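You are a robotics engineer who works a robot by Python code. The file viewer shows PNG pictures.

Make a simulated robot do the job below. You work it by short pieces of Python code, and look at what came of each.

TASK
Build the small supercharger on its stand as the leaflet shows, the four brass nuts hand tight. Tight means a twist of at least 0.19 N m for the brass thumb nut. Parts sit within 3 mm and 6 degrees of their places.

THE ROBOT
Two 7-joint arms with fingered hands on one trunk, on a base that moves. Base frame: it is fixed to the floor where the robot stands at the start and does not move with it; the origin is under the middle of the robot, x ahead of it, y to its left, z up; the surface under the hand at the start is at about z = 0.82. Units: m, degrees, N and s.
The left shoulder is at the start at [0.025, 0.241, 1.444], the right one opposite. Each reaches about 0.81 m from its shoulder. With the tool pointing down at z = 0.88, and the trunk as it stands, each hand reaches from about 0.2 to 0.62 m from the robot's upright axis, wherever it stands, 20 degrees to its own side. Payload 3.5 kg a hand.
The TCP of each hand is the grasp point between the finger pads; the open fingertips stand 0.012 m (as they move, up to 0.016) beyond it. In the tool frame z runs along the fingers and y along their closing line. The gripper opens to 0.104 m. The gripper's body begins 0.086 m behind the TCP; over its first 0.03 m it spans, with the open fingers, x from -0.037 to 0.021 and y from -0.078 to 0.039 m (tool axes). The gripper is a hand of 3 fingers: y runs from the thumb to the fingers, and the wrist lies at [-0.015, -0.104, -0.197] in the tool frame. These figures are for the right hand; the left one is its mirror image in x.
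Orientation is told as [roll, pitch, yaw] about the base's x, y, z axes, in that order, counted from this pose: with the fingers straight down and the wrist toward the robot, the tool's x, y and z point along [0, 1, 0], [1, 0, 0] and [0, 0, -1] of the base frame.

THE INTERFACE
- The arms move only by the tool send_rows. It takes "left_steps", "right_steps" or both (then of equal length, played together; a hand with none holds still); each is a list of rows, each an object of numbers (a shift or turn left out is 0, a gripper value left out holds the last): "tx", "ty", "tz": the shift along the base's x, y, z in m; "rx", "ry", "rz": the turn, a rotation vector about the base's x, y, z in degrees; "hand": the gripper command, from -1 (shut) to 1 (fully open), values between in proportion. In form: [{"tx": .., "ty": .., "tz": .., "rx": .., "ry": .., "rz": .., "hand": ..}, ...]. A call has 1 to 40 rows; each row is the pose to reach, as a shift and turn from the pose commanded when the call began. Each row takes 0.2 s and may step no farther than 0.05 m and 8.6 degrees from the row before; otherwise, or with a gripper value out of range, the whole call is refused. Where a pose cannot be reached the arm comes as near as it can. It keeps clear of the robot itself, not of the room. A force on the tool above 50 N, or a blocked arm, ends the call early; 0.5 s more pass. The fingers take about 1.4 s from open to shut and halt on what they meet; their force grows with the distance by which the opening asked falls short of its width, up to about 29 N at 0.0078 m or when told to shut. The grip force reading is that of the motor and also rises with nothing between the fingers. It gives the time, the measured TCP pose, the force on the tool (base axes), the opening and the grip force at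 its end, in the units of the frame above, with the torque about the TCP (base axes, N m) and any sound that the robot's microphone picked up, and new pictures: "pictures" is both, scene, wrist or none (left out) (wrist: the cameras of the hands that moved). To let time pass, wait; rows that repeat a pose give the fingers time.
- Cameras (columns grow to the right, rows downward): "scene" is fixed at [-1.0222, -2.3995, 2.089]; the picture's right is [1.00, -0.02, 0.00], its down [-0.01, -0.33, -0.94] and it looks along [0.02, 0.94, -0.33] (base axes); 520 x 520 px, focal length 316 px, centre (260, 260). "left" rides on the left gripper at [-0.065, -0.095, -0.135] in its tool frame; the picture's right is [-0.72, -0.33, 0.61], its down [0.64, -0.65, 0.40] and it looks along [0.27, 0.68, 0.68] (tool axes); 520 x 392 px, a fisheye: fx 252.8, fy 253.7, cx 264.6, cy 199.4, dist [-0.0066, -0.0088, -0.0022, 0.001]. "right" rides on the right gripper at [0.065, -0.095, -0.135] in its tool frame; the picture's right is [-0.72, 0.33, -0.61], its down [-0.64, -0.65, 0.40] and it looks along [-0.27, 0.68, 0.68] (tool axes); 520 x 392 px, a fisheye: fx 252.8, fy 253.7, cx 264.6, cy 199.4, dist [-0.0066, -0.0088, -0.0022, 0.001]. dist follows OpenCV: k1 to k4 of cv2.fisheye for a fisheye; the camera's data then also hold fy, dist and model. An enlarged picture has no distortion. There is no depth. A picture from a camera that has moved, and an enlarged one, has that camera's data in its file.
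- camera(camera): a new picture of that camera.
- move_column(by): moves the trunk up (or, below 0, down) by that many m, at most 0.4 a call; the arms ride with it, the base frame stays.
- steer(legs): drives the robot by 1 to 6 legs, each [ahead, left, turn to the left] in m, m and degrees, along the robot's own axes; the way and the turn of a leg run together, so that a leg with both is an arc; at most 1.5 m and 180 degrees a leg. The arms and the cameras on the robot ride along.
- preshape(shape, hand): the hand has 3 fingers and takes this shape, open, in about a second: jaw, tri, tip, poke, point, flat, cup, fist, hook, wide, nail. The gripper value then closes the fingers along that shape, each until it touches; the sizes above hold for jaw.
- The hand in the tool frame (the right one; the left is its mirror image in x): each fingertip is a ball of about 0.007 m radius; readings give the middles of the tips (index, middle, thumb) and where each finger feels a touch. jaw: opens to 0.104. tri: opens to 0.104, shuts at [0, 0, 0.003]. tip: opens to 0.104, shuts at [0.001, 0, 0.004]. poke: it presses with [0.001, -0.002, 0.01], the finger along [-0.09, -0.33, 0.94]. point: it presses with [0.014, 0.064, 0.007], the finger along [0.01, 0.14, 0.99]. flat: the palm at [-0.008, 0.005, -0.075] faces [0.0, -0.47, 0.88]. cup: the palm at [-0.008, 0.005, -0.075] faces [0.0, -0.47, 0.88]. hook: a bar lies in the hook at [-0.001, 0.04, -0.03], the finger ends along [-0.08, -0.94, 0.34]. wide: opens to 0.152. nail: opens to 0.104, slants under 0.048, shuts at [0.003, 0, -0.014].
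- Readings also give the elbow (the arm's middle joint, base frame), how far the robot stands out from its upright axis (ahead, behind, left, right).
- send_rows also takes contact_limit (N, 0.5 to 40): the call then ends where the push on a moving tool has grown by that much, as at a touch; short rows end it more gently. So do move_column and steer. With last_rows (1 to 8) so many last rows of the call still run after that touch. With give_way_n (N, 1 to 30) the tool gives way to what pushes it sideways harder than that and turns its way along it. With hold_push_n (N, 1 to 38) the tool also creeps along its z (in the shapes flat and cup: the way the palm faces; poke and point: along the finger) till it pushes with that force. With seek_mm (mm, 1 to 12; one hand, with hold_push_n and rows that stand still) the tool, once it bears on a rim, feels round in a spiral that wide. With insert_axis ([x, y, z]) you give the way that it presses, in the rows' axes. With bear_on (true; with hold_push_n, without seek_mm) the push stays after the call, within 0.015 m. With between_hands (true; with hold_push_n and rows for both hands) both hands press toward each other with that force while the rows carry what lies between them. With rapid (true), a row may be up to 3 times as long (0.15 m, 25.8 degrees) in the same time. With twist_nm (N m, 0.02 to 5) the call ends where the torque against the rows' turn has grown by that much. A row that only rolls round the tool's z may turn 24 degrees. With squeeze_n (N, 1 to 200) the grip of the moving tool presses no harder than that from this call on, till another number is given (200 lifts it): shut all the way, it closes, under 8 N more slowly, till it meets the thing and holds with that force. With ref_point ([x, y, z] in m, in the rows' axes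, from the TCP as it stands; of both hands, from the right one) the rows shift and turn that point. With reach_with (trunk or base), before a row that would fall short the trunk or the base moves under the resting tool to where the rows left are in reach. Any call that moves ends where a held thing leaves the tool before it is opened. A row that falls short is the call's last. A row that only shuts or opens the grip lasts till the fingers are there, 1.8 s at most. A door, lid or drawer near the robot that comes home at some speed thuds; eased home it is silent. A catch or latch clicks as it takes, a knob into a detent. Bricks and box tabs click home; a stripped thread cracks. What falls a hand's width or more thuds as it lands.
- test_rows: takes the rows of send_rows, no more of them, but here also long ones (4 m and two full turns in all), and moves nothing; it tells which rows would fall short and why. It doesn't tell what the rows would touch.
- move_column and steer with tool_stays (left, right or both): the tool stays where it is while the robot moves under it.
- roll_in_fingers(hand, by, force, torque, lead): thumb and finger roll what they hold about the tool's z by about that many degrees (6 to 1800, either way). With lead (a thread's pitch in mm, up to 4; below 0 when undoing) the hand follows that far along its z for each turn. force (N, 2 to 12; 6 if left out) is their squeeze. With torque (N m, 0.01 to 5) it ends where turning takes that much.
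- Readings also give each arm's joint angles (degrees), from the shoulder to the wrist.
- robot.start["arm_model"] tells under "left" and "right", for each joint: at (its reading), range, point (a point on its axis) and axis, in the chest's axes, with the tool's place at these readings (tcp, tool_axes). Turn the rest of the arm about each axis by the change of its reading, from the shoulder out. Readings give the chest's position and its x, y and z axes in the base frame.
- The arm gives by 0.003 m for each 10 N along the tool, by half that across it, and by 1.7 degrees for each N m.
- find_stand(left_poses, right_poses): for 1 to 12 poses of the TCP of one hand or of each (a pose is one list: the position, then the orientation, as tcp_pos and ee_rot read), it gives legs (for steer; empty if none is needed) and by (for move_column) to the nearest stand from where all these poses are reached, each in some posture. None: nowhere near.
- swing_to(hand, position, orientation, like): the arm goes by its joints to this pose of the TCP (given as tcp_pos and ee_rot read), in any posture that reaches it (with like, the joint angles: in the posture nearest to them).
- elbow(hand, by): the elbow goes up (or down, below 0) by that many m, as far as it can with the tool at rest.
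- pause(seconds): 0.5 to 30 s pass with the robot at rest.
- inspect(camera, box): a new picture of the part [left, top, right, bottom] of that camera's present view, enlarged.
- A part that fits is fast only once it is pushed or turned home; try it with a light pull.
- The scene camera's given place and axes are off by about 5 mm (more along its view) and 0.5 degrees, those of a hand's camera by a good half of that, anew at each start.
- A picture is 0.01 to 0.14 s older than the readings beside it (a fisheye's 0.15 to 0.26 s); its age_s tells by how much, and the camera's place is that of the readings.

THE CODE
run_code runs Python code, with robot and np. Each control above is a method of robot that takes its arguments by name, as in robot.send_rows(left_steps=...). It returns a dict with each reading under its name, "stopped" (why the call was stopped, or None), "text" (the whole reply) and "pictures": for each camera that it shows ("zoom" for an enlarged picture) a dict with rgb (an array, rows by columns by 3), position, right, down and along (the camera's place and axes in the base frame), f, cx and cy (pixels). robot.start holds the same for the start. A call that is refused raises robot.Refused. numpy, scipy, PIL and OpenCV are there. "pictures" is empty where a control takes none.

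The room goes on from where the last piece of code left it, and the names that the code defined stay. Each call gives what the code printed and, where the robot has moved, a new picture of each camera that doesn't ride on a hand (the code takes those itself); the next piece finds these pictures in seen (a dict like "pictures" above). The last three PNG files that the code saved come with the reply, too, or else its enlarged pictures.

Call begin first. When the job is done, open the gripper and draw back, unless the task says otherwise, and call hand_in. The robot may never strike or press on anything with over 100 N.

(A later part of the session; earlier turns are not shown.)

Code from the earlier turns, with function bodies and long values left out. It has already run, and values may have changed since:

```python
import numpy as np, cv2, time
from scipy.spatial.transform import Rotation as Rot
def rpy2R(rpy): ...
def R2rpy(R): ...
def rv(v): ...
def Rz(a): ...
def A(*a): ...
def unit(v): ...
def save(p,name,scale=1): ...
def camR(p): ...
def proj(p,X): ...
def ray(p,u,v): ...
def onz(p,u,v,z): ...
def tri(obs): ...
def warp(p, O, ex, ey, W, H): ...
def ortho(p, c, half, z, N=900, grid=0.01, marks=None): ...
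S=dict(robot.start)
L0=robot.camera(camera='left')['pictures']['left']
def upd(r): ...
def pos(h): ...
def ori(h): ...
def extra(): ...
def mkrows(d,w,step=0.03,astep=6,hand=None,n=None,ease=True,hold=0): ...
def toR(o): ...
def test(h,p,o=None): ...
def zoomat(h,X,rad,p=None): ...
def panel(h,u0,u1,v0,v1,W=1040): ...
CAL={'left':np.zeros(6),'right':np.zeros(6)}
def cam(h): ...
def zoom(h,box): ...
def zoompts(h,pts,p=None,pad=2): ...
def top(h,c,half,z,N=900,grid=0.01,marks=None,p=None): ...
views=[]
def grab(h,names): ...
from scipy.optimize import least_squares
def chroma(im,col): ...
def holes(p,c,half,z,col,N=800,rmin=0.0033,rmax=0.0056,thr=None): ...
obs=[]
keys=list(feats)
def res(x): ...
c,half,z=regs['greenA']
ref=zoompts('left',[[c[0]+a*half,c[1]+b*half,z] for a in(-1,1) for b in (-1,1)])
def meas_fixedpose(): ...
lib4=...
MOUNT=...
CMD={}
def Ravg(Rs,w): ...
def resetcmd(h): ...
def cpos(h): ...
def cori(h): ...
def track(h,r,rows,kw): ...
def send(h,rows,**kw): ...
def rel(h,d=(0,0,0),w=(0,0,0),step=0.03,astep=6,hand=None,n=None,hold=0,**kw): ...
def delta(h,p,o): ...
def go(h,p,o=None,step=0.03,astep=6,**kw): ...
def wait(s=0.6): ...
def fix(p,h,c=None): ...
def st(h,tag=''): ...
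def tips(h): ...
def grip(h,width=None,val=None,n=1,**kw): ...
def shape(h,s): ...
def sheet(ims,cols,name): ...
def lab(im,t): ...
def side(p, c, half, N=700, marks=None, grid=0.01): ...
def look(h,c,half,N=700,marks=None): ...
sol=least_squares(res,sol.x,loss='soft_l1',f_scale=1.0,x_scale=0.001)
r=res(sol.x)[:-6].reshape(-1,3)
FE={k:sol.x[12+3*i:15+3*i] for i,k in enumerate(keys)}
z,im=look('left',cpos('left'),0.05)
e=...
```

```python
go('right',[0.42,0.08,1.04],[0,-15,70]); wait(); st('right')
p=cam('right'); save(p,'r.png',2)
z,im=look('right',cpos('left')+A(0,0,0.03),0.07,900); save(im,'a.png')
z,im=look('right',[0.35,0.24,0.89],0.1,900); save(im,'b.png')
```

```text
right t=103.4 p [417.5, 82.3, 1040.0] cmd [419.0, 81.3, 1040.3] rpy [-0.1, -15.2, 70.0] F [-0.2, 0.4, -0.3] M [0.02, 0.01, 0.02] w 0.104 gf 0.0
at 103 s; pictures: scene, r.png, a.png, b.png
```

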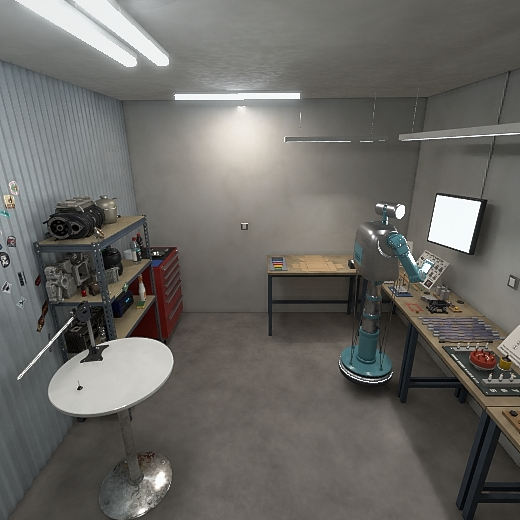

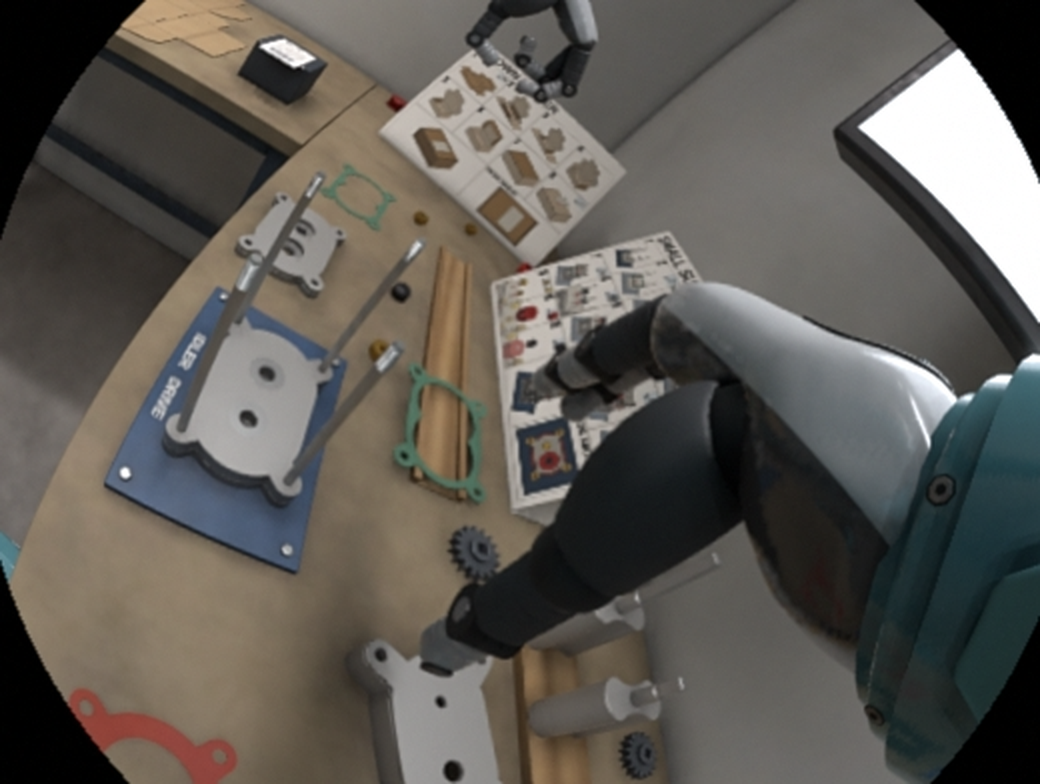

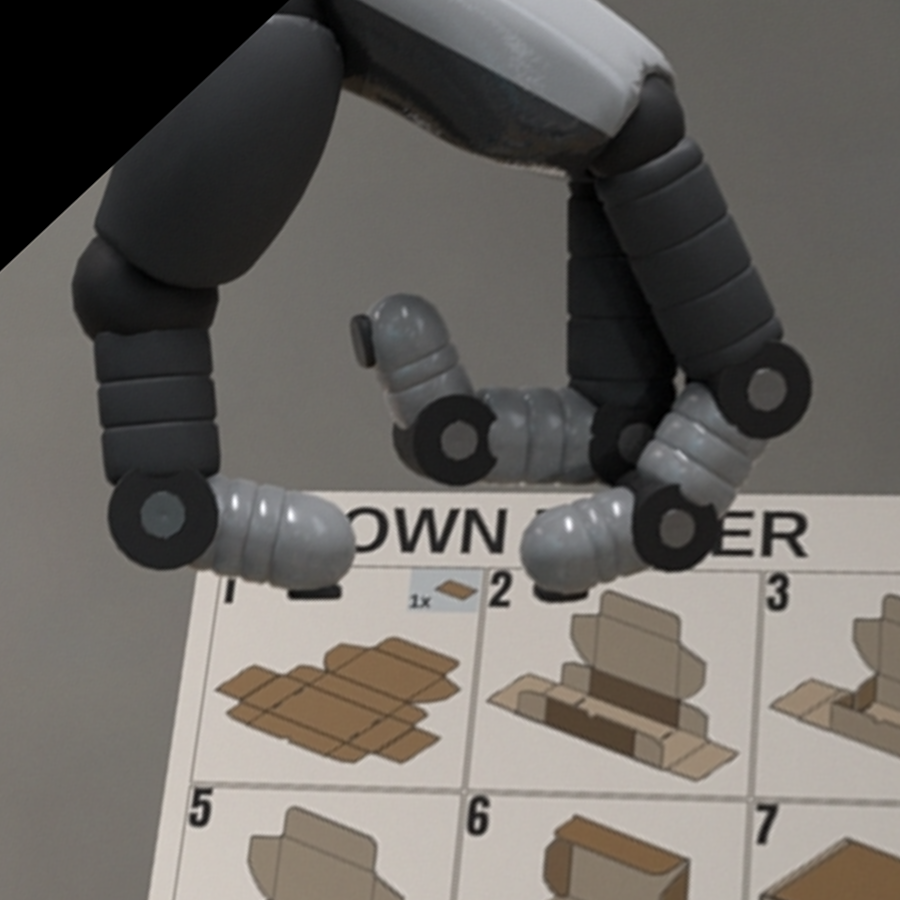

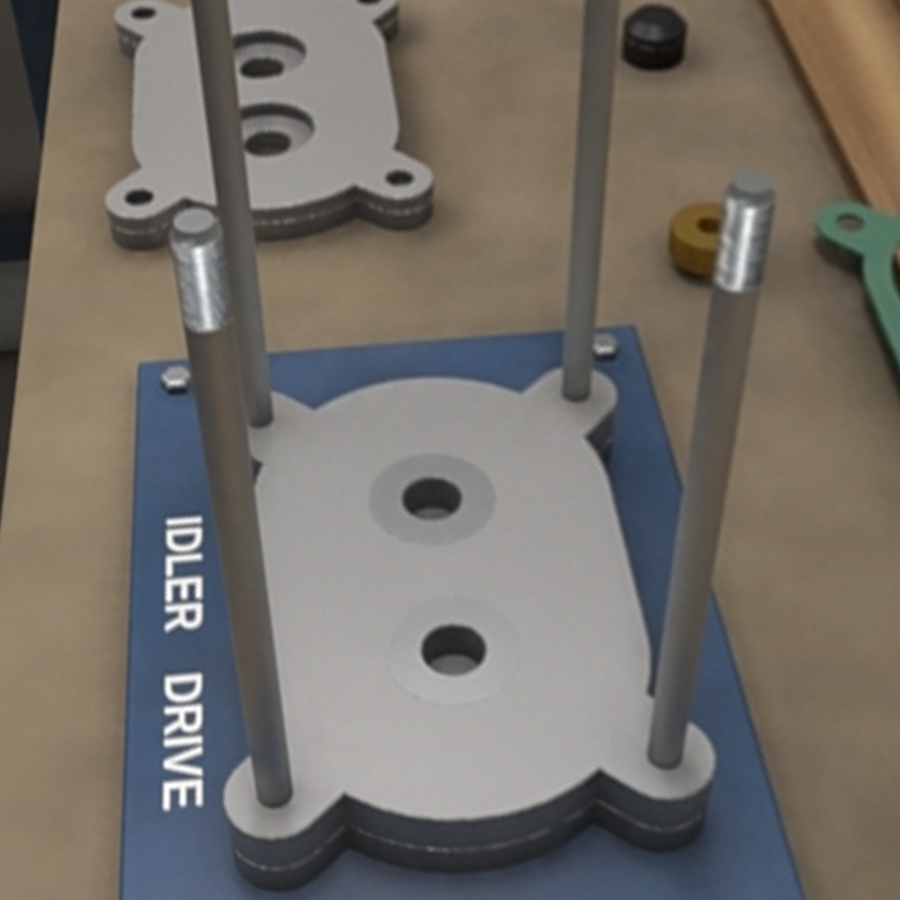

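```python
lib5=r'''
from scipy import ndimage as ndi
from scipy.optimize import least_squares
def patch(p,c,half,N):
    return ortho(p,c,half,c[2],N,0)
def fitcirc(p,c,r,search=0.003,sign=0,ang=None,dr=0.0,chan=None,res=None,show=False):
    # best circle of radius r (+-dr) near c in the plane z=c[2]; sign +1: brighter outside, -1: brighter inside, 0: either
    half=r+dr+search+0.002; s=res or max(half/150,0.00005); N=int(2*half/s); s=2*half/N
    im=patch(p,c,half,N); g=im.astype(np.float32)
    g=g.mean(-1) if chan is None else chan(im)
    sig=max(1.0,0.00018/s); gx=ndi.gaussian_filter(g,sig,order=(0,1)); gy=ndi.gaussian_filter(g,sig,order=(1,0))
    th=np.radians(np.arange(0,360,4) if ang is None else np.arange(ang[0],ang[1],3))
    ux,uy=-np.sin(th),-np.cos(th)   # image direction of base angle th
    def score(i,j,rr):
        I=i[...,None]+ux*rr/s; J=j[...,None]+uy*rr/s
        v=ndi.map_coordinates(gx,[J,I],order=1,mode='nearest')*ux+ndi.map_coordinates(gy,[J,I],order=1,mode='nearest')*uy
        v=v*sign if sign else np.abs(v)
        return (np.sign(v)*np.sqrt(np.abs(v))).mean(-1)
    best=(-1e9,)
    st_=max(1.0,search/s/25); k=np.arange(-search/s,search/s+1e-6,st_); I,J=np.meshgrid(k+N/2,k+N/2)
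    for rr in (np.arange(r-dr,r+dr+1e-9,max(dr/6,0.0001)) if dr else [r]):
        sc=score(I,J,rr); a=np.unravel_index(sc.argmax(),sc.shape)
        if sc[a]>best[0]: best=(sc[a],I[a],J[a],rr)
    k=np.arange(-1.5,1.51,0.25)*st_; I,J=np.meshgrid(k+best[1],k+best[2]); r0=best[3]
    for rr in (r0+np.arange(-2,3)*0.00005 if dr else [r]):
        sc=score(I,J,rr); a=np.unravel_index(sc.argmax(),sc.shape)
        if sc[a]>=best[0]: best=(sc[a],I[a],J[a],rr)
    X=A(c[0]+half-best[2]*s,c[1]+half-best[1]*s,c[2])
    vis=cv2.resize(im,(300,300),interpolation=cv2.INTER_CUBIC); f=300/N
    for t in th[::3]: cv2.circle(vis,(int(((best[1]-np.sin(t)*best[3]/s+0.5)*f-0.5)*16),int(((best[2]-np.cos(t)*best[3]/s+0.5)*f-0.5)*16)),14,(255,0,255),-1,cv2.LINE_AA,4)
    return X,best[3],best[0],vis
def triX(lst):
    # lst of (picture, 3D point on the ray)
    return tri([(p,*proj(p,X)) for p,X in lst])
def mm(x,n=1): return np.round(np.array(x,float)*1000,n).tolist()
'''
open('lib5.py','w').write(lib5); exec(lib5)
pr=cam('right'); L0f=dict(L0)
stud={}
for nme,a,b in (('FR',(841,316),(395,348)),('NR',(922,400),(251,262)),('FL',(718,422),(418,244)),('NL',(783,517),(320,176))):
    stud[nme],e=tri([(L0,a[0]/2,a[1]/2),(pr,b[0]/2,b[1]/2)]); print(nme,mm(stud[nme]),mm(e))
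ims=[]; sobs={k:[] for k in stud}; hobs={'I':[],'D':[]}
def studshot(h):
    p=cam(h); out=[]
    for k,X in stud.items():
        uv=proj(p,X)
        if not(25<uv[0]<495 and 20<uv[1]<372): continue
        z=zoomat(h,X,0.02,p); Y,r,sc,vis=fitcirc(z,X,0.0028,0.005,0,dr=0.0003); out.append((k,z,Y,r,sc,vis))
    return out
for k,z,Y,r,sc,vis in studshot('right'): print(k,mm(Y),mm(r,2),sc); ims.append(vis)
go('left',[0.42,0.36,1.05],[0,10,-20]); wait()
for k,z,Y,r,sc,vis in studshot('left'): print(k,mm(Y),mm(r,2),sc); ims.append(vis)
sheet(ims,4,'a.png')
```

```text
FR [386.8, 179.7, 997.7] [0.8, 0.8]
NR [302.7, 182.9, 997.0] [0.5, 0.5]
FL [391.5, 296.1, 995.7] [0.3, 0.3]
NL [308.1, 299.2, 996.9] [0.0, 0.0]
FR [385.1, 174.9, 997.7] 2.6 2.238143314742206
NR [302.9, 188.2, 997.0] 3.05 2.96691650007314
FL [390.1, 292.1, 995.7] 2.75 2.3360034660874827
NL [308.0, 294.4, 996.9] 2.65 2.3179696858825882
FR [388.6, 179.2, 997.7] 3.0 3.261687402912633
FL [393.9, 296.0, 995.7] 3.05 4.476199654642476
NL [308.5, 299.6, 996.9] 3.05 4.711129979104602
at 105 s; pictures: scene, a.png
```

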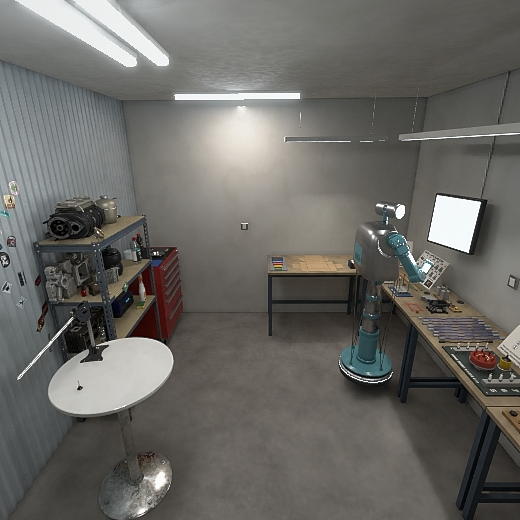

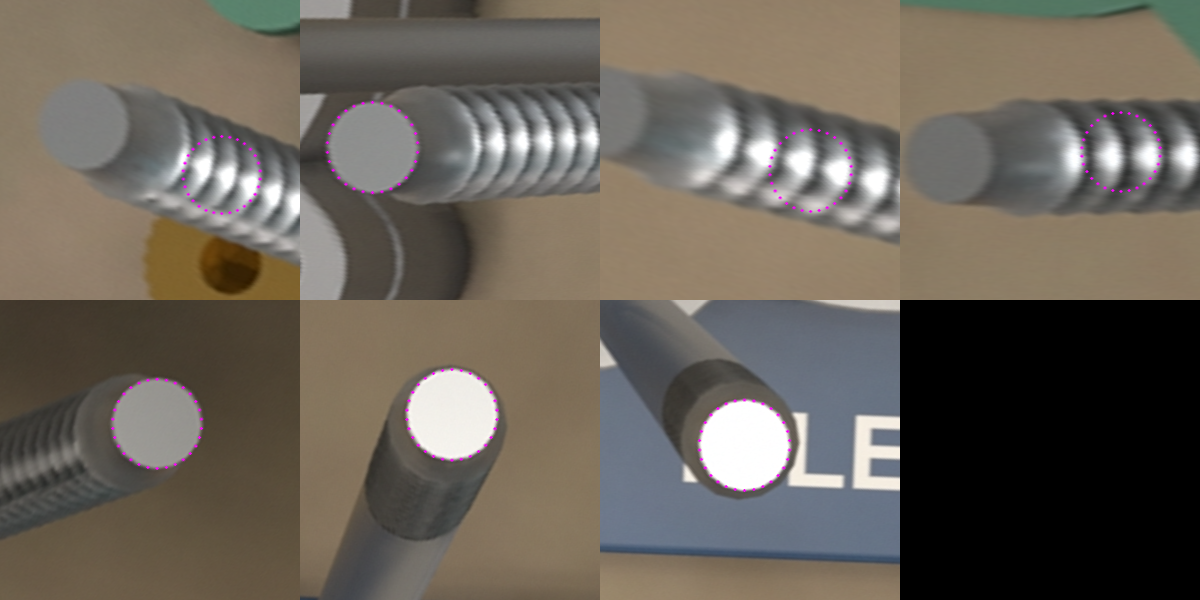

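```python
stud={'FR':A(0.388,0.1795,1.0),'NR':A(0.304,0.183,1.0),'FL':A(0.393,0.2955,1.0),'NL':A(0.309,0.2995,1.0)}
bore={'I':A(0.3495,0.2635,0.841),'D':A(0.3475,0.2155,0.841)}
sobs={k:[] for k in list(stud)+list(bore)}; ims=[]
def standshot(h):
    p=cam(h); 
    for k,X in list(stud.items())+list(bore.items()):
        uv=proj(p,X)
        if not(25<uv[0]<495 and 20<uv[1]<372): continue
        z=zoomat(h,X,0.02,p)
        Y,r,sc,vis=fitcirc(z,X,0.003,0.003,0) if k in stud else fitcirc(z,X,0.0072,0.003,1,dr=0.0006)
        sobs[k].append((z,Y,r,sc)); ims.append(lab(cv2.resize(vis,(200,200)),'%s%s%d %.1f'%(h[0],k,len(sobs[k])-1,sc)))
standshot('right'); standshot('left')
go('right',[0.40,0.06,1.08],[0,15,50]); wait(); standshot('right')
go('right',[0.38,-0.1,1.10],[0,10,30]); wait(); standshot('right')
for p_,o_ in (([0.46,0.36,1.07],[0,20,-50]),([0.38,0.34,1.09],[0,25,10]),([0.40,0.43,1.06],[0,10,-40])):
    go('left',p_,o_); wait(); standshot('left')
sheet(ims,8,'a.png')
```

```text
at 118 s; pictures: scene, a.png
```

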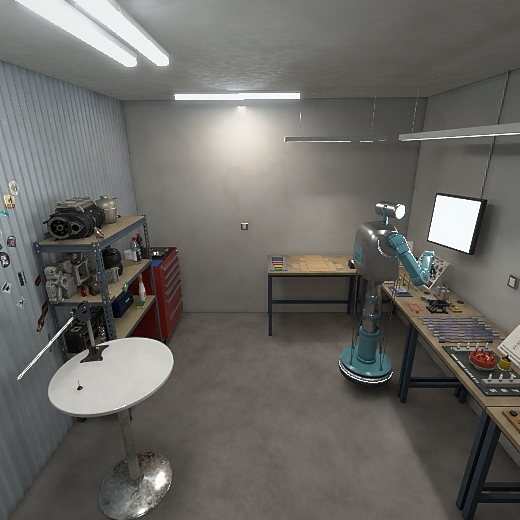

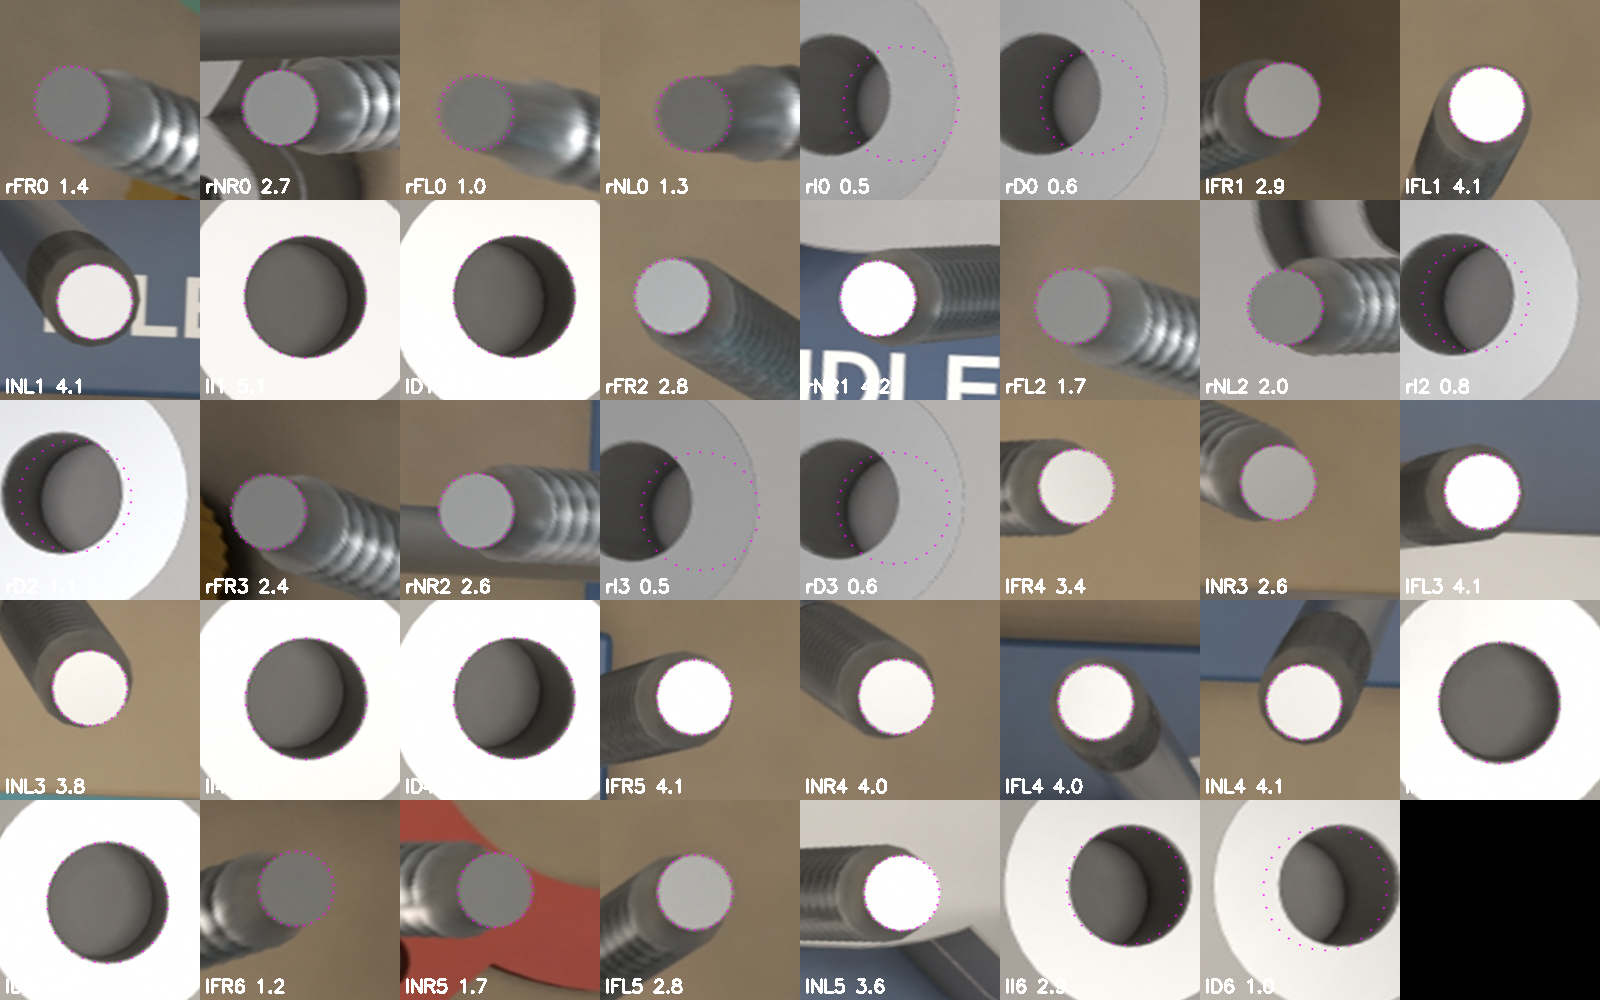

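```python
for k in bore:
    X=bore[k].copy(); X[2]=0.847; X[1]+=0.002; new=[]
    for z,Y,r,sc in sobs[k]:
        Y,r,sc,vis=fitcirc(z,X,0.0076,0.004,1,dr=0.0004); new.append((z,Y,r,sc))
    sobs[k]=new; print(k,[(mm(o[2],2),round(o[3],1)) for o in new])
# general BA
OB=[]
for k,key,uv in obs: OB.append((views[k]['p'],key,uv,(views[k]['h'],round(views[k]['t'],1))))
F0={k:FE[k].copy() for k in keys}
for k in sobs:
    F0[k]=(stud[k] if k in stud else bore[k]).copy()
    for z,Y,r,sc in sobs[k]: OB.append((z,k,proj(z,Y),(z['h'],tuple(np.round(z['tcp'],3)))))
def BA(OB,F0,cal0):
    fk=list(F0); vk=list(dict.fromkeys(o[3] for o in OB)); nf=len(fk)
    base={}
    for p,key,uv,v in OB:
        if v not in base: base[v]=fix(p,p['h'],np.zeros(6))['T']
    dirs=np.array([unit([(uv[0]-p['cx'])/p['f'],(uv[1]-p['cy'])/p['f'],1]) for p,key,uv,v in OB])
    vi=np.array([vk.index(o[3]) for o in OB]); fi=np.array([fk.index(o[1]) for o in OB])
    Tp=np.array([base[v][0] for v in vk]); TR=np.array([base[v][1] for v in vk]); hh=np.array([0 if v[0]=='left' else 1 for v in vk])
    mp=np.array([MOUNT['left'][0],MOUNT['right'][0]]); mR=np.array([MOUNT['left'][1],MOUNT['right'][1]])
    def f(x):
        cal=x[:12].reshape(2,6); X=x[12:12+3*nf].reshape(-1,3); dv=x[12+3*nf:].reshape(-1,6)
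        Rt=Rot.from_rotvec(dv[:,3:]).as_matrix()@TR; Rn=Rt@mR[hh]
        cp=Tp+dv[:,:3]+np.einsum('nij,nj->ni',Rt,mp[hh])+np.einsum('nij,nj->ni',Rn,cal[hh,:3]); cR=Rn@Rot.from_rotvec(cal[hh,3:]).as_matrix()
        w=np.einsum('nji,nj->ni',cR[vi],X[fi]-cp[vi]); e=w-dirs*(w*dirs).sum(1)[:,None]
        sg=0.0001+0.0004*np.linalg.norm(w,axis=1)
        e=e/sg[:,None]; e=e/(1+(e**2).sum(1)[:,None]/9)**0.25
        g=lambda k:X[fk.index(k)]
        con=[(g(a)[2]-g('FR')[2])/0.0001 for a in('NR','FL','NL')]+[(g('I')[2]-g('D')[2])/0.0001]
        con+=list((((g('I')+g('D'))/2-(g('FR')+g('FL')+g('NR')+g('NL'))/4)[:2])/0.0002)
        for nme in('red','greenB','greenA'): con+=[(g((nme,a,b))[2]-g((nme,0,0))[2])/0.0002 for a,b in((0,1),(1,0),(1,1))]
        con+=[(g(('red',0,0))[2]-g(('greenB',0,0))[2])/0.0004]
        return np.concatenate([e.ravel(),dv[:,:3].ravel()/0.0007,dv[:,3:].ravel()/np.radians(0.08),cal[:,:3].ravel()/0.002,cal[:,3:].ravel()/np.radians(0.3),con])
    x0=np.concatenate([cal0['left'],cal0['right']]+[F0[k] for k in fk]+[np.zeros(6*len(vk))])
    s=least_squares(f,x0,x_scale=0.001)
    e=s.fun[:3*len(OB)].reshape(-1,3); dv=s.x[12+3*nf:].reshape(-1,6)
    print('obs rms (sigmas)',np.sqrt((e**2).sum(1).mean()),'view rms',mm(dv[:,:3].std(0),2),np.round(np.degrees(dv[:,3:].std(0)),3))
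    sd=np.sqrt(np.diag(np.linalg.inv(s.jac.T@s.jac))); print('sd cal',mm(sd[:12],2))
    return {'left':s.x[:6],'right':s.x[6:12]},{k:s.x[12+3*i:15+3*i] for i,k in enumerate(fk)}
cal,FE=BA(OB,F0,CAL)
for h in cal: print(h,mm(cal[h][:3],2),np.round(np.degrees(cal[h][3:]),3))
for k in FE: print(k,mm(FE[k],2))
CAL.update(cal)
C=(FE['FR']+FE['FL']+FE['NR']+FE['NL'])/4; v=(FE['FL']+FE['NL']-FE['FR']-FE['NR'])/2; u=(FE['FL']-FE['NL']+FE['FR']-FE['NR'])/2
print(mm(C,2),mm(np.linalg.norm(v),2),mm(np.linalg.norm(u),2),np.degrees(np.arctan2(-v[0],v[1])),np.degrees(np.arctan2(u[1],u[0])),mm(np.linalg.norm(FE['I']-FE['D']),2))
```

```text
I [(7.45, np.float64(3.3)), (7.65, np.float64(5.3)), (7.65, np.float64(4.1)), (7.4, np.float64(3.2)), (7.65, np.float64(5.2)), (7.65, np.float64(5.2)), (7.65, np.float64(4.9))]
D [(7.5, np.float64(3.3)), (7.65, np.float64(5.5)), (7.65, np.float64(4.8)), (7.55, np.float64(3.4)), (7.6, np.float64(5.3)), (7.65, np.float64(5.2)), (7.65, np.float64(4.5))]
obs rms (sigmas) 0.27176907571559633 view rms [0.44, 0.48, 0.26] [0.03  0.024 0.03 ]
sd cal [0.58, 0.49, 0.69, 0.93, 0.91, 0.91, 0.68, 0.57, 0.7, 1.1, 1.03, 0.95]
left [-1.08, -0.77, 3.24] [-0.153  0.181 -0.233]
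right [-0.83, -0.05, -0.07] [-0.227  0.115 -0.135]
('red', 1, 1) [375.63, -7.89, 820.68]
('red', 1, 0) [370.68, -123.69, 820.7]
('red', 0, 1) [291.77, -4.33, 820.71]
('red', 0, 0) [286.83, -120.15, 820.71]
('D', 0, 1) [286.6, 279.82, 828.33]
('D', 0, 0) [284.66, 231.5, 828.3]
('greenA', 1, 1) [583.93, 374.66, 831.19]
('greenA', 1, 0) [576.29, 258.97, 831.15]
('greenA', 0, 1) [500.11, 380.26, 831.13]
('greenA', 0, 0) [492.48, 264.56, 831.14]
('greenB', 0, 1) [335.83, 755.05, 820.86]
('greenB', 0, 0) [325.59, 639.53, 820.85]
('greenB', 1, 1) [419.49, 747.57, 820.85]
('greenB', 1, 0) [409.2, 632.08, 820.85]
FR [388.56, 180.35, 1000.28]
NR [304.73, 183.65, 1000.27]
FL [393.16, 296.09, 1000.28]
NL [309.32, 299.44, 1000.26]
I [349.87, 263.83, 850.17]
D [347.96, 215.91, 850.17]
[348.94, 239.88, 1000.27] 115.85 83.9 -2.2765234562555237 -2.2745977172447533 47.96
at 118 s; pictures: none, as the robot has not moved
```

```python
C=(FE['FR']+FE['FL']+FE['NR']+FE['NL'])/4; YAW=-2.275; RS=Rz(YAW); ZB=0.8502; ZT=0.820; ZS=1.0003
def W(u,v,z): return A(C[0],C[1],0)+RS@A(u,v,z)
STUD={'FR':W(.042,-.058,ZS),'NR':W(-.042,-.058,ZS),'FL':W(.042,.058,ZS),'NL':W(-.042,.058,ZS)}
shape('left','jaw')
go('left',[0.44,0.36,1.07],[0,0,-90]); go('right',[0.45,-0.05,1.10],[0,-35,80]); wait(); st('left'); st('right')
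p=cam('right'); save(p,'r.png',2)
def toolgrid(h,hc,plane,off,half=0.15,N=900,zc=-0.12):
    P,R=cpos(h),cori(h); c=P+R@(A(0,off,zc) if plane=='xz' else A(off,-0.04,zc))
    ex=R@(A(1,0,0) if plane=='xz' else A(0,1,0)); ey=R@A(0,0,1); s=2*half/N
    z=zoompts(hc,[c+a*half*ex+b*half*ey for a in(-1,1) for b in(-1,1)])
    im=warp(z,c-half*ex-half*ey,ex*s,ey*s,N,N).copy(); c0=0 if plane=='xz' else -0.04
    for a in np.arange(-0.2,0.2,0.02):
        i=int((a-c0+half)/s); cv2.putText(im,'%d'%round(a*1000),(i-12,14),0,0.4,(255,255,0),1)
        for b in np.arange(-0.3,0.05,0.02):
            j=int((b-zc+half)/s); cv2.circle(im,(i,j),1,(255,255,0),-1); cv2.putText(im,'%d'%round(b*1000),(2,j+4),0,0.4,(255,255,0),1)
    return im
save(toolgrid('left','right','xz',-0.04),'a.png')
go('left',[0.44,0.36,1.07],[0,0,0]); wait()
save(toolgrid('left','right','yz',0),'b.png')
```

```text
left t=124.5 p [438.8, 361.7, 1070.9] cmd [439.8, 360.2, 1070.1] rpy [0.4, -0.2, -89.9] F [0.5, 0.2, 0.5] M [0.01, 0.01, 0.01] w 0.1037 gf 0.1 
 right t=124.5 p [449.8, -48.9, 1099.9] cmd [450.0, -49.8, 1100.0] rpy [0.1, -35.0, 80.1] F [-1.0, -0.5, 0.8] M [0.01, -0.03, 0.02] w 0.104 gf 0.0
at 129 s; pictures: scene, r.png, a.png, b.png
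```

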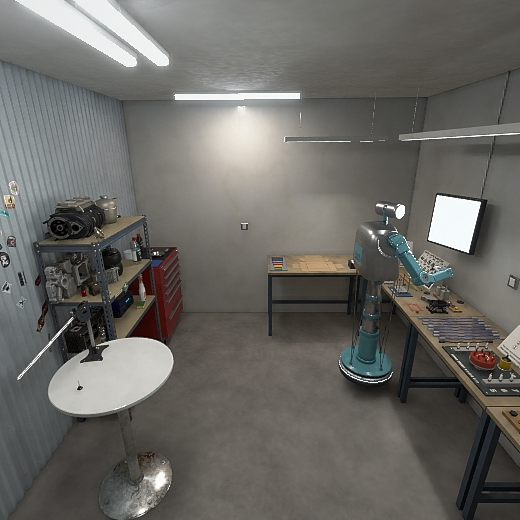

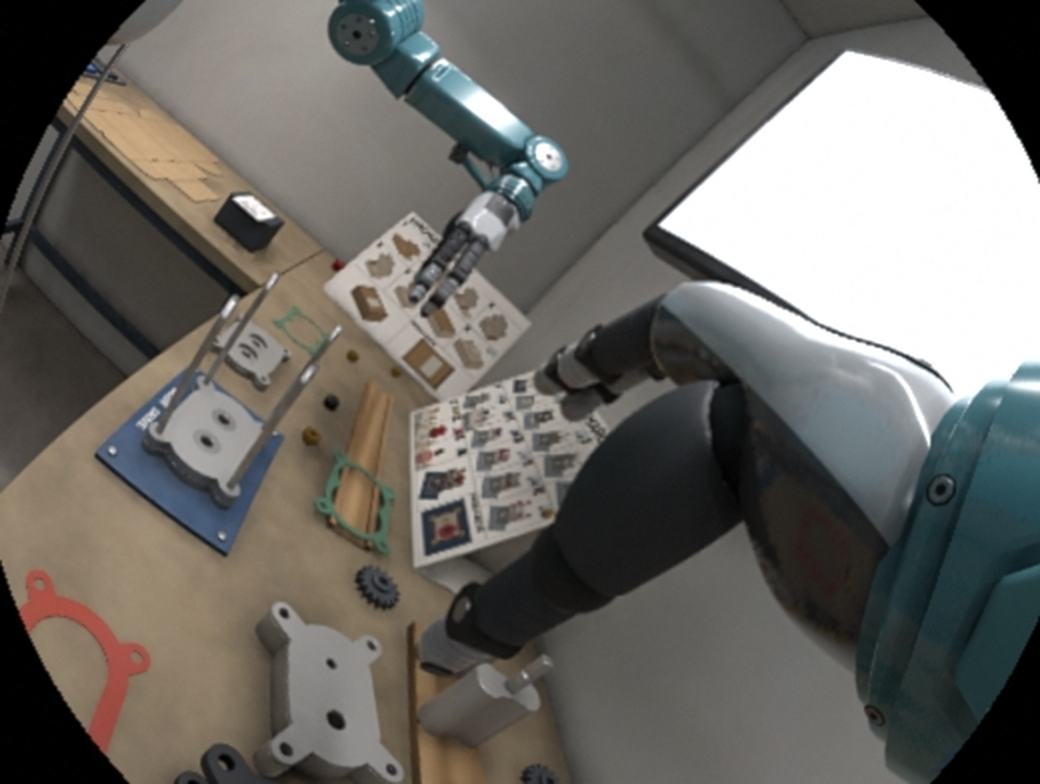

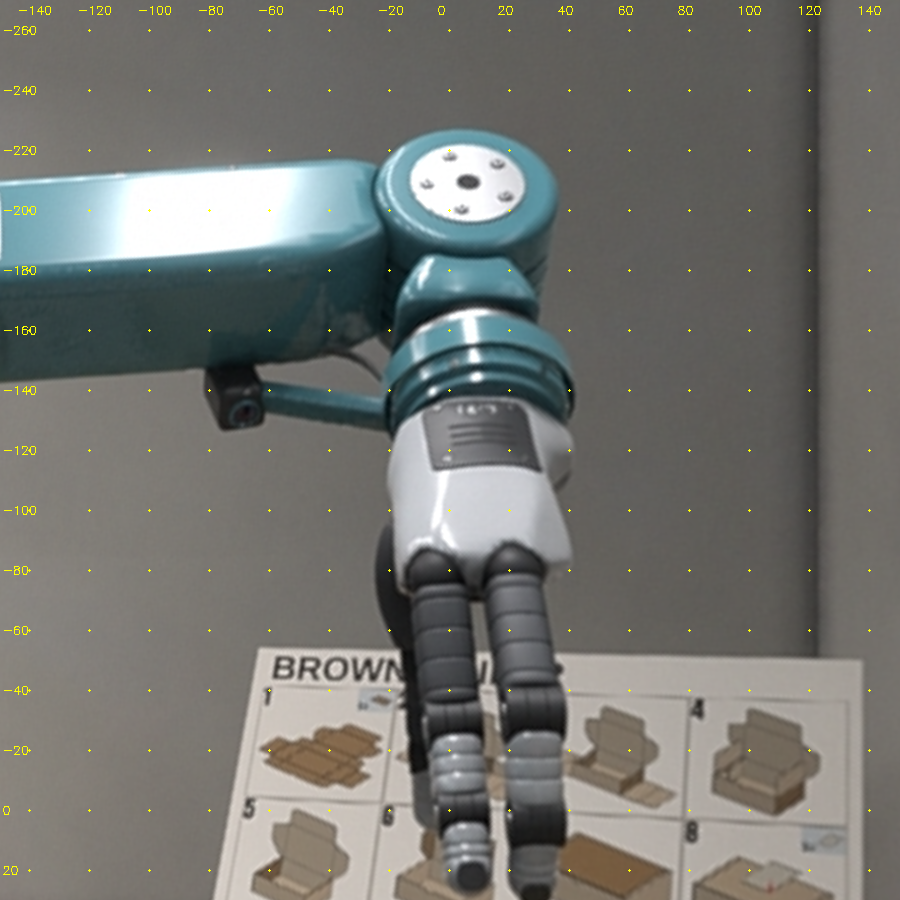

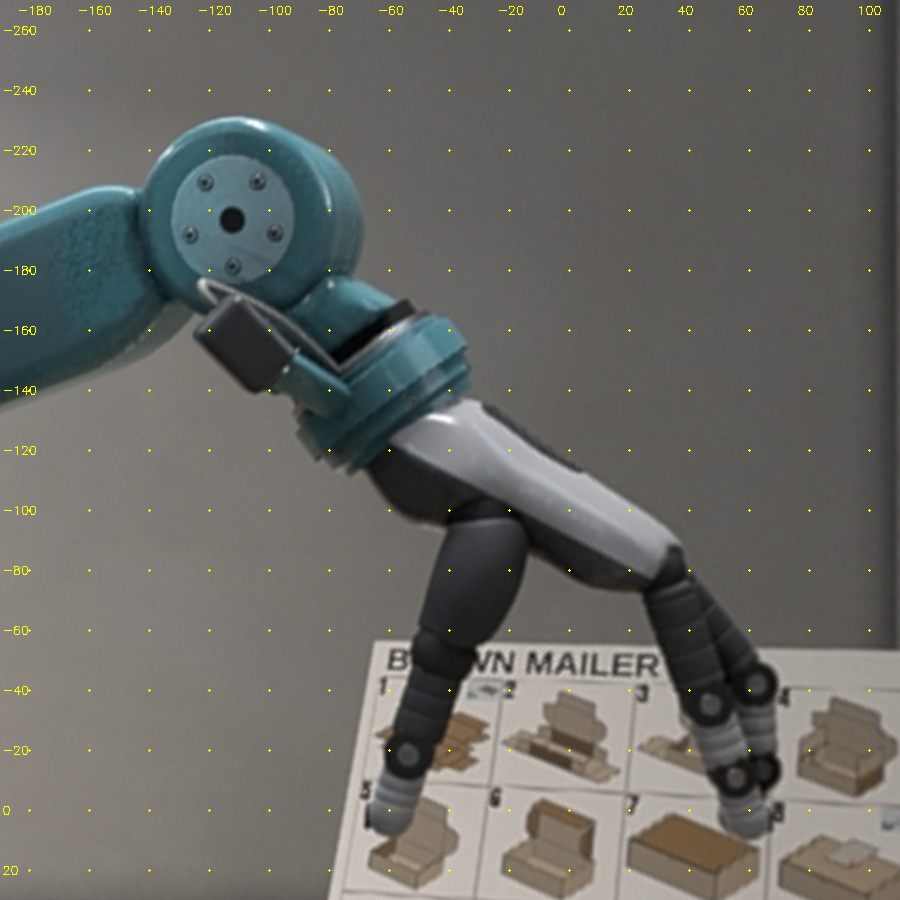

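```python
lib6=r'''
def segd(a,b,c,d):
    t=np.linspace(0,1,25)[:,None]; P=a+(b-a)*t; v=d-c
    s=np.clip(((P-c)@v)/(v@v+1e-12),0,1)[:,None]; return np.linalg.norm(P-(c+s*v),axis=1).min()
def handcaps(h,P,R,fingers=True,elbow=None):
    m=A(1,1,1) if h=='left' else A(-1,1,1); T=lambda *v: P+R@(A(*v)*m)
    wr=T(0.015,-0.104,-0.197); el=np.array(S[h+'_elbow']) if elbow is None else elbow
    caps={'wrist':(wr,wr,0.045),'flange':(T(0.015,-0.06,-0.14),T(0.015,-0.075,-0.16),0.035),'cam':(T(-0.067,-0.099,-0.139),T(-0.072,-0.11,-0.15),0.015),
      'brk':(T(-0.01,-0.07,-0.135),T(-0.065,-0.095,-0.14),0.008),'palm':(T(0.008,-0.04,-0.115),T(0.008,0.02,-0.09),0.029),'fore':(wr,wr+unit(el-wr)*0.25,0.04)}
    if fingers:
        tp=np.array(S[h+'_fingertips'])
        caps['thumb']=(T(-0.005,-0.03,-0.09),P+R@(tp[2]+A(0,-0.005,-0.02)),0.016); caps['fing']=(T(0.008,0.04,-0.07),P+R@(A(0,tp[0][1],tp[0][2]-0.02))+R@(A(0.005,0.005,0)*m),0.02)
    return caps
OBST={}
def clear(h,P=None,o=None,**kw):
    P=cpos(h) if P is None else np.array(P,float); R=cori(h) if o is None else toR(o); out=[]
    for n,(a,b,r) in handcaps(h,P,R,**kw).items():
        for k,(c,d,q) in OBST.items(): out.append((round((segd(a,b,c,d)-r-q)*1000),n,k))
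    return sorted(out)[:3]
'''
open('lib6.py','w').write(lib6); exec(lib6)
for k,X in STUD.items(): OBST[k]=(X,X-A(0,0,0.15),0.004)
def partpose(hs):
    # hs: four hole centres -> centre, yaw (long side along y at yaw 0)
    hs=np.array(hs); c=hs.mean(0); best=None
    for y0 in (0,90):
        loc=(hs-c)@Rz(y0); nom=np.stack([np.sign(loc[:,0])*0.042,np.sign(loc[:,1])*0.058],1)
        a=np.degrees(np.arctan2((nom[:,0]*loc[:,1]-nom[:,1]*loc[:,0]).sum(),(nom*loc[:,:2]).sum()))
        e=np.abs((loc@Rz(a))[:,:2]-nom).max()
        if best is None or e<best[2]: best=(c,y0+a,e)
    return best
gA,yA,e=partpose([FE[('greenA',a,b)] for a in(0,1) for b in(0,1)]); print(mm(gA),yA,e)
print(clear('left',gA+A(0,0,0.003),[0,0,yA]))
go('left',[gA[0],gA[1],1.05],[0,0,yA]); go('left',[gA[0],gA[1],0.90]); 
for w in (0.094,0.086,0.104): grip('left',w,n=2); print(S['left_width']); tips('left')
wait(); st('left'); print(clear('left'),S['left_elbow'])
zz,im=top('left',gA,0.08,gA[2],marks=[gA[:2],cpos('left')[:2]]); save(im,'a.png')
print(mm(holes(zz,gA,0.085,gA[2],'green')))
save(cam('right'),'r.png',2)
```

```text
[538.2, 319.6, 831.2] -3.79062517154468 4.71373266433886e-05
[(20, 'wrist', 'FL'), (23, 'fore', 'FL'), (32, 'cam', 'FL')]
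0.0956
   tips [[-5.2, 51.1, 5.2], [10.7, 53.4, 3.5], [0.1, -51.0, 3.8]]
0.087
   tips [[-6.3, 49.1, 4.3], [11.2, 50.3, 4.2], [-0.6, -50.1, 2.9]]
0.0969
   tips [[-5.9, 57.5, 2.7], [11.3, 58.8, 3.9], [0.1, -60.4, 1.5]]
 left t=139.7 p [536.8, 320.4, 899.9] cmd [538.0, 319.7, 900.0] rpy [0.1, 0.0, -3.7] F [0.0, 0.1, 0.2] M [0.0, 0.01, 0.03] w 0.0969 gf 0.1 
[(49, 'cam', 'FL'), (57, 'brk', 'FL'), (63, 'flange', 'FL')] [0.1732, 0.3357, 1.1975]
[[492.5, 264.5, 3.9]]
at 142 s; pictures: scene, a.png, r.png
```

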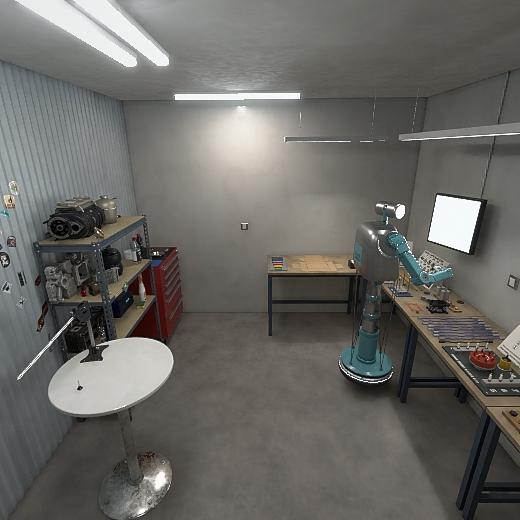

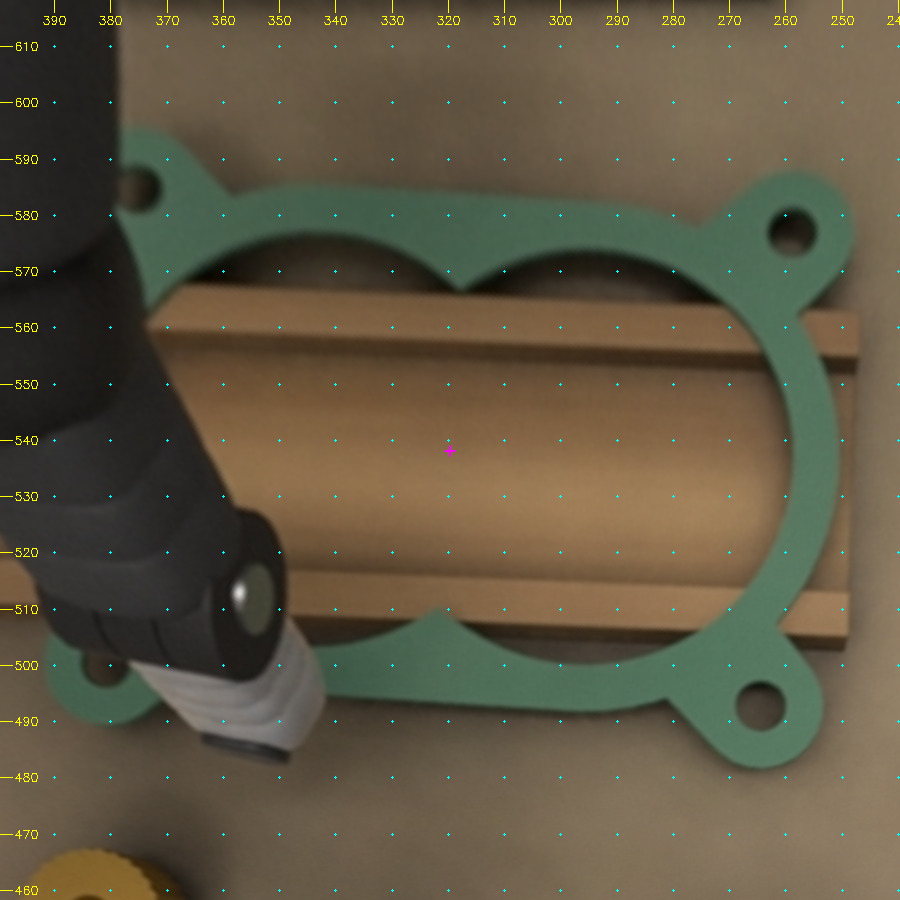

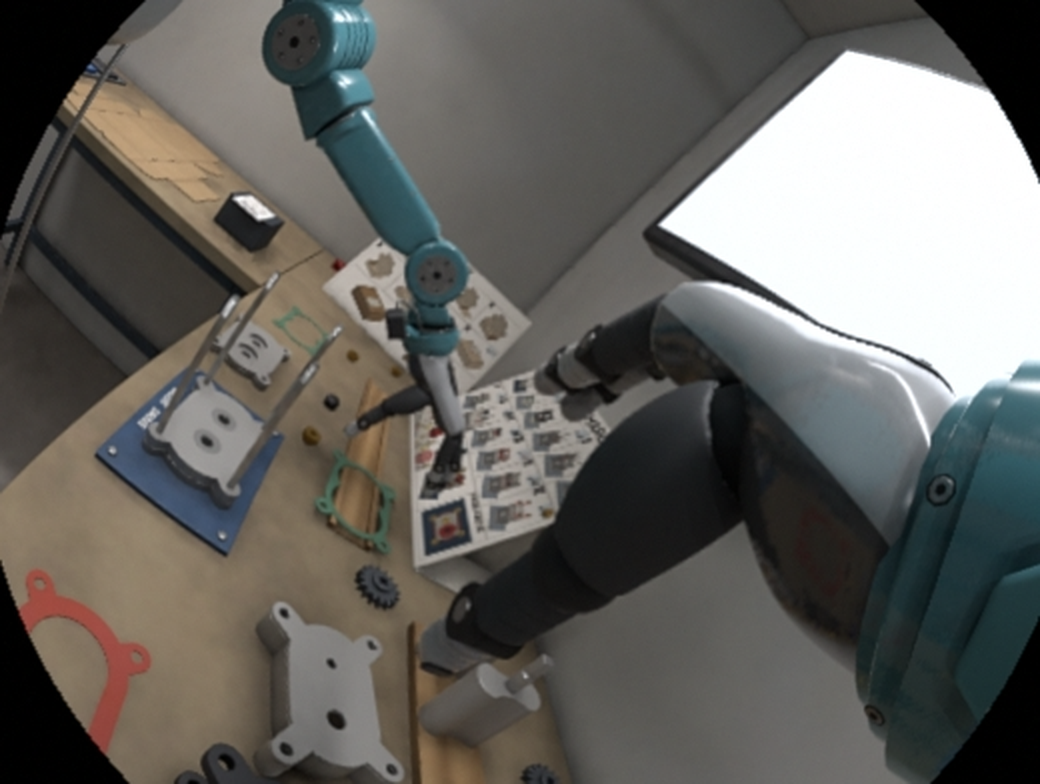

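```python
go('left',[gA[0],gA[1],0.850],step=0.015)
go('left',[gA[0],gA[1],0.835],step=0.005,contact_limit=4); wait(); st('left'); tips('left'); print(clear('left'))
z,im=look('right',gA,0.08,900); save(im,'a.png')
z,im=look('left',gA,0.075,900); save(im,'b.png')
```

```text
(cmd reset left, off by [ 0.4 -1.1  9.1])
!! go left err [-0.0004  0.0011 -0.0091] [0. 0. 0.] None
   > left hand out of reach, approached as far as the arm can: row 2 (row 2: the arm is stretched; short by 0.005 m and 0.0 degrees)
   > left joints allow a turn about the tool's z of: [0.0, 0.0]
 left t=146.4 p [538.4, 318.7, 844.1] cmd [538.6, 318.5, 844.1] rpy [0.1, 0.0, -3.7] F [0.6, -1.4, 0.0] M [0.04, 0.0, -0.03] w 0.0969 gf 0.0 
   tips [[-5.9, 57.5, 2.7], [11.3, 58.8, 3.9], [0.1, -60.4, 1.5]]
[(24, 'wrist', 'FL'), (29, 'fore', 'FL'), (34, 'cam', 'FL')]
at 148 s; pictures: scene, a.png, b.png
```

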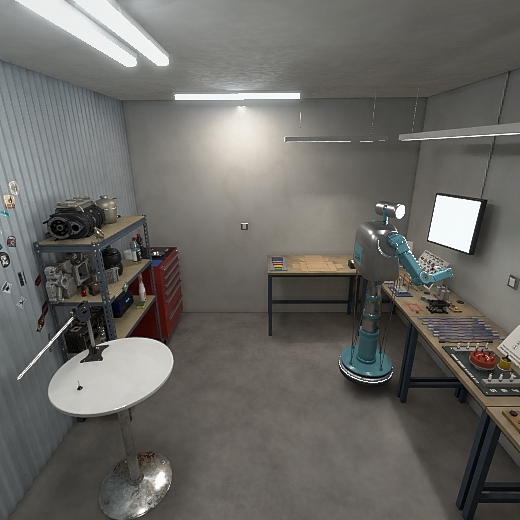

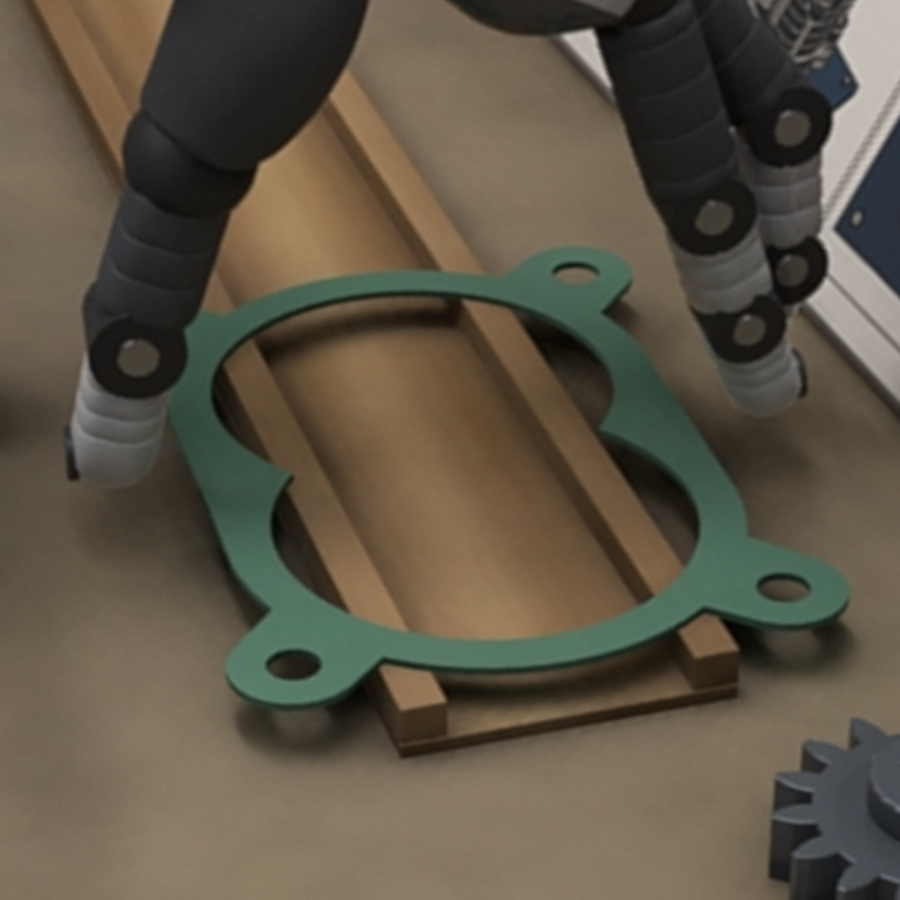

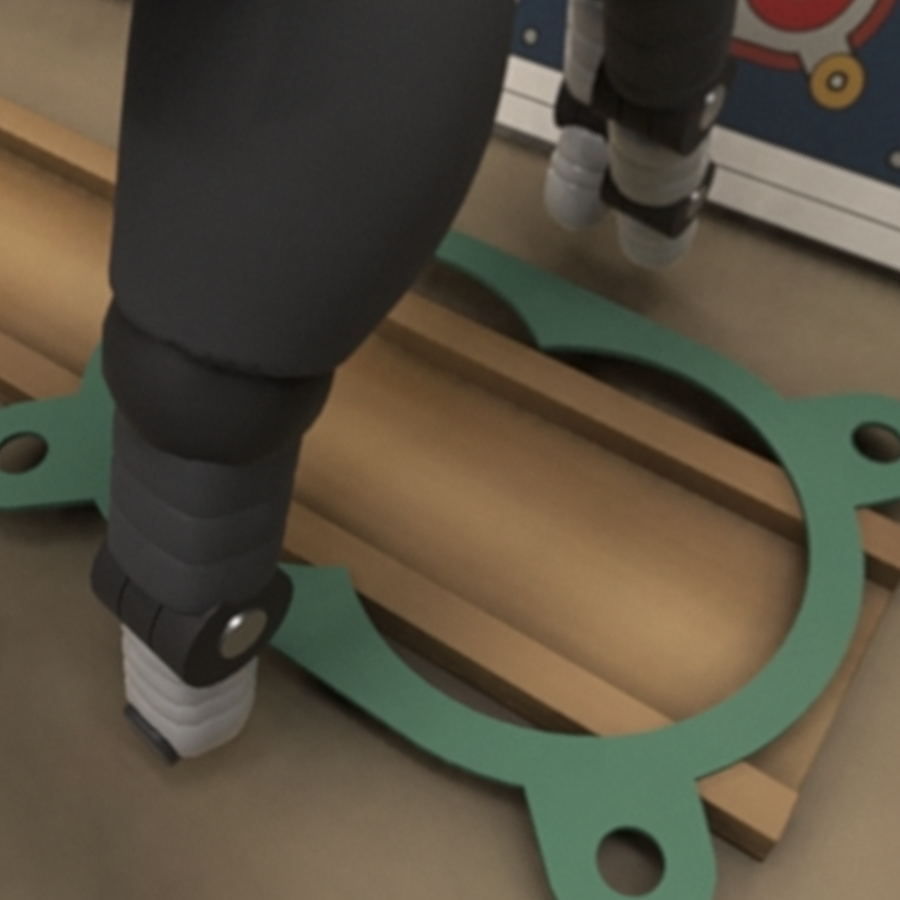

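```python
go('left',[gA[0],gA[1],0.93],step=0.02)
r=upd(robot.move_column(by=-0.12,tool_stays='both')); resetcmd('left'); resetcmd('right'); print(r['text'])
```

```text
time: 154.0
left_tcp_pos: [0.5365, 0.3195, 0.9304]
left_ee_rot: [0.1, 0.0, -3.7]
left_wrist_force: [0.2, 1.0, -0.1]
left_moment: [-0.05, 0.02, 0.0]
left_width: 0.0969
left_finger_force: 0.0
left_shape: jaw
left_fingertips: [[-0.0059, 0.0575, 0.0027], [0.0113, 0.0588, 0.0039], [0.0001, -0.0604, 0.0015]]
left_joint angles: [25.0, 32.6, -17.8, 88.9, 29.7, -64.7, 11.7]
left_elbow: [0.1613, 0.3918, 1.0987]
right_tcp_pos: [0.4497, -0.0492, 1.1006]
right_ee_rot: [-0.1, -34.9, 80.1]
right_wrist_force: [-0.3, -0.2, 1.1]
right_moment: [0.0, -0.01, 0.02]
right_width: 0.104
right_finger_force: 0.1
right_shape: jaw
right_fingertips: [[0.0062, 0.0576, 0.004], [-0.0114, 0.0597, 0.0042], [-0.0002, -0.0585, 0.0022]]
right_joint angles: [36.1, 31.9, -31.9, 101.5, 96.4, -58.7, -49.3]
right_elbow: [0.2006, -0.3867, 1.1189]
trunk travel left (down, up): [-0.418, 0.336]
robot x, y, heading: [0.0008, 0.0056, -0.0]
stands out: [0.614, 0.24, 0.466, 0.463]
chest position: [0.0181, 0.0002, 1.328]
chest axes: [[0.9987, 0.0, -0.0509], [0.0, 1.0, 0.0], [0.0509, 0.0, 0.9987]]
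at 154 s; pictures: scene
```

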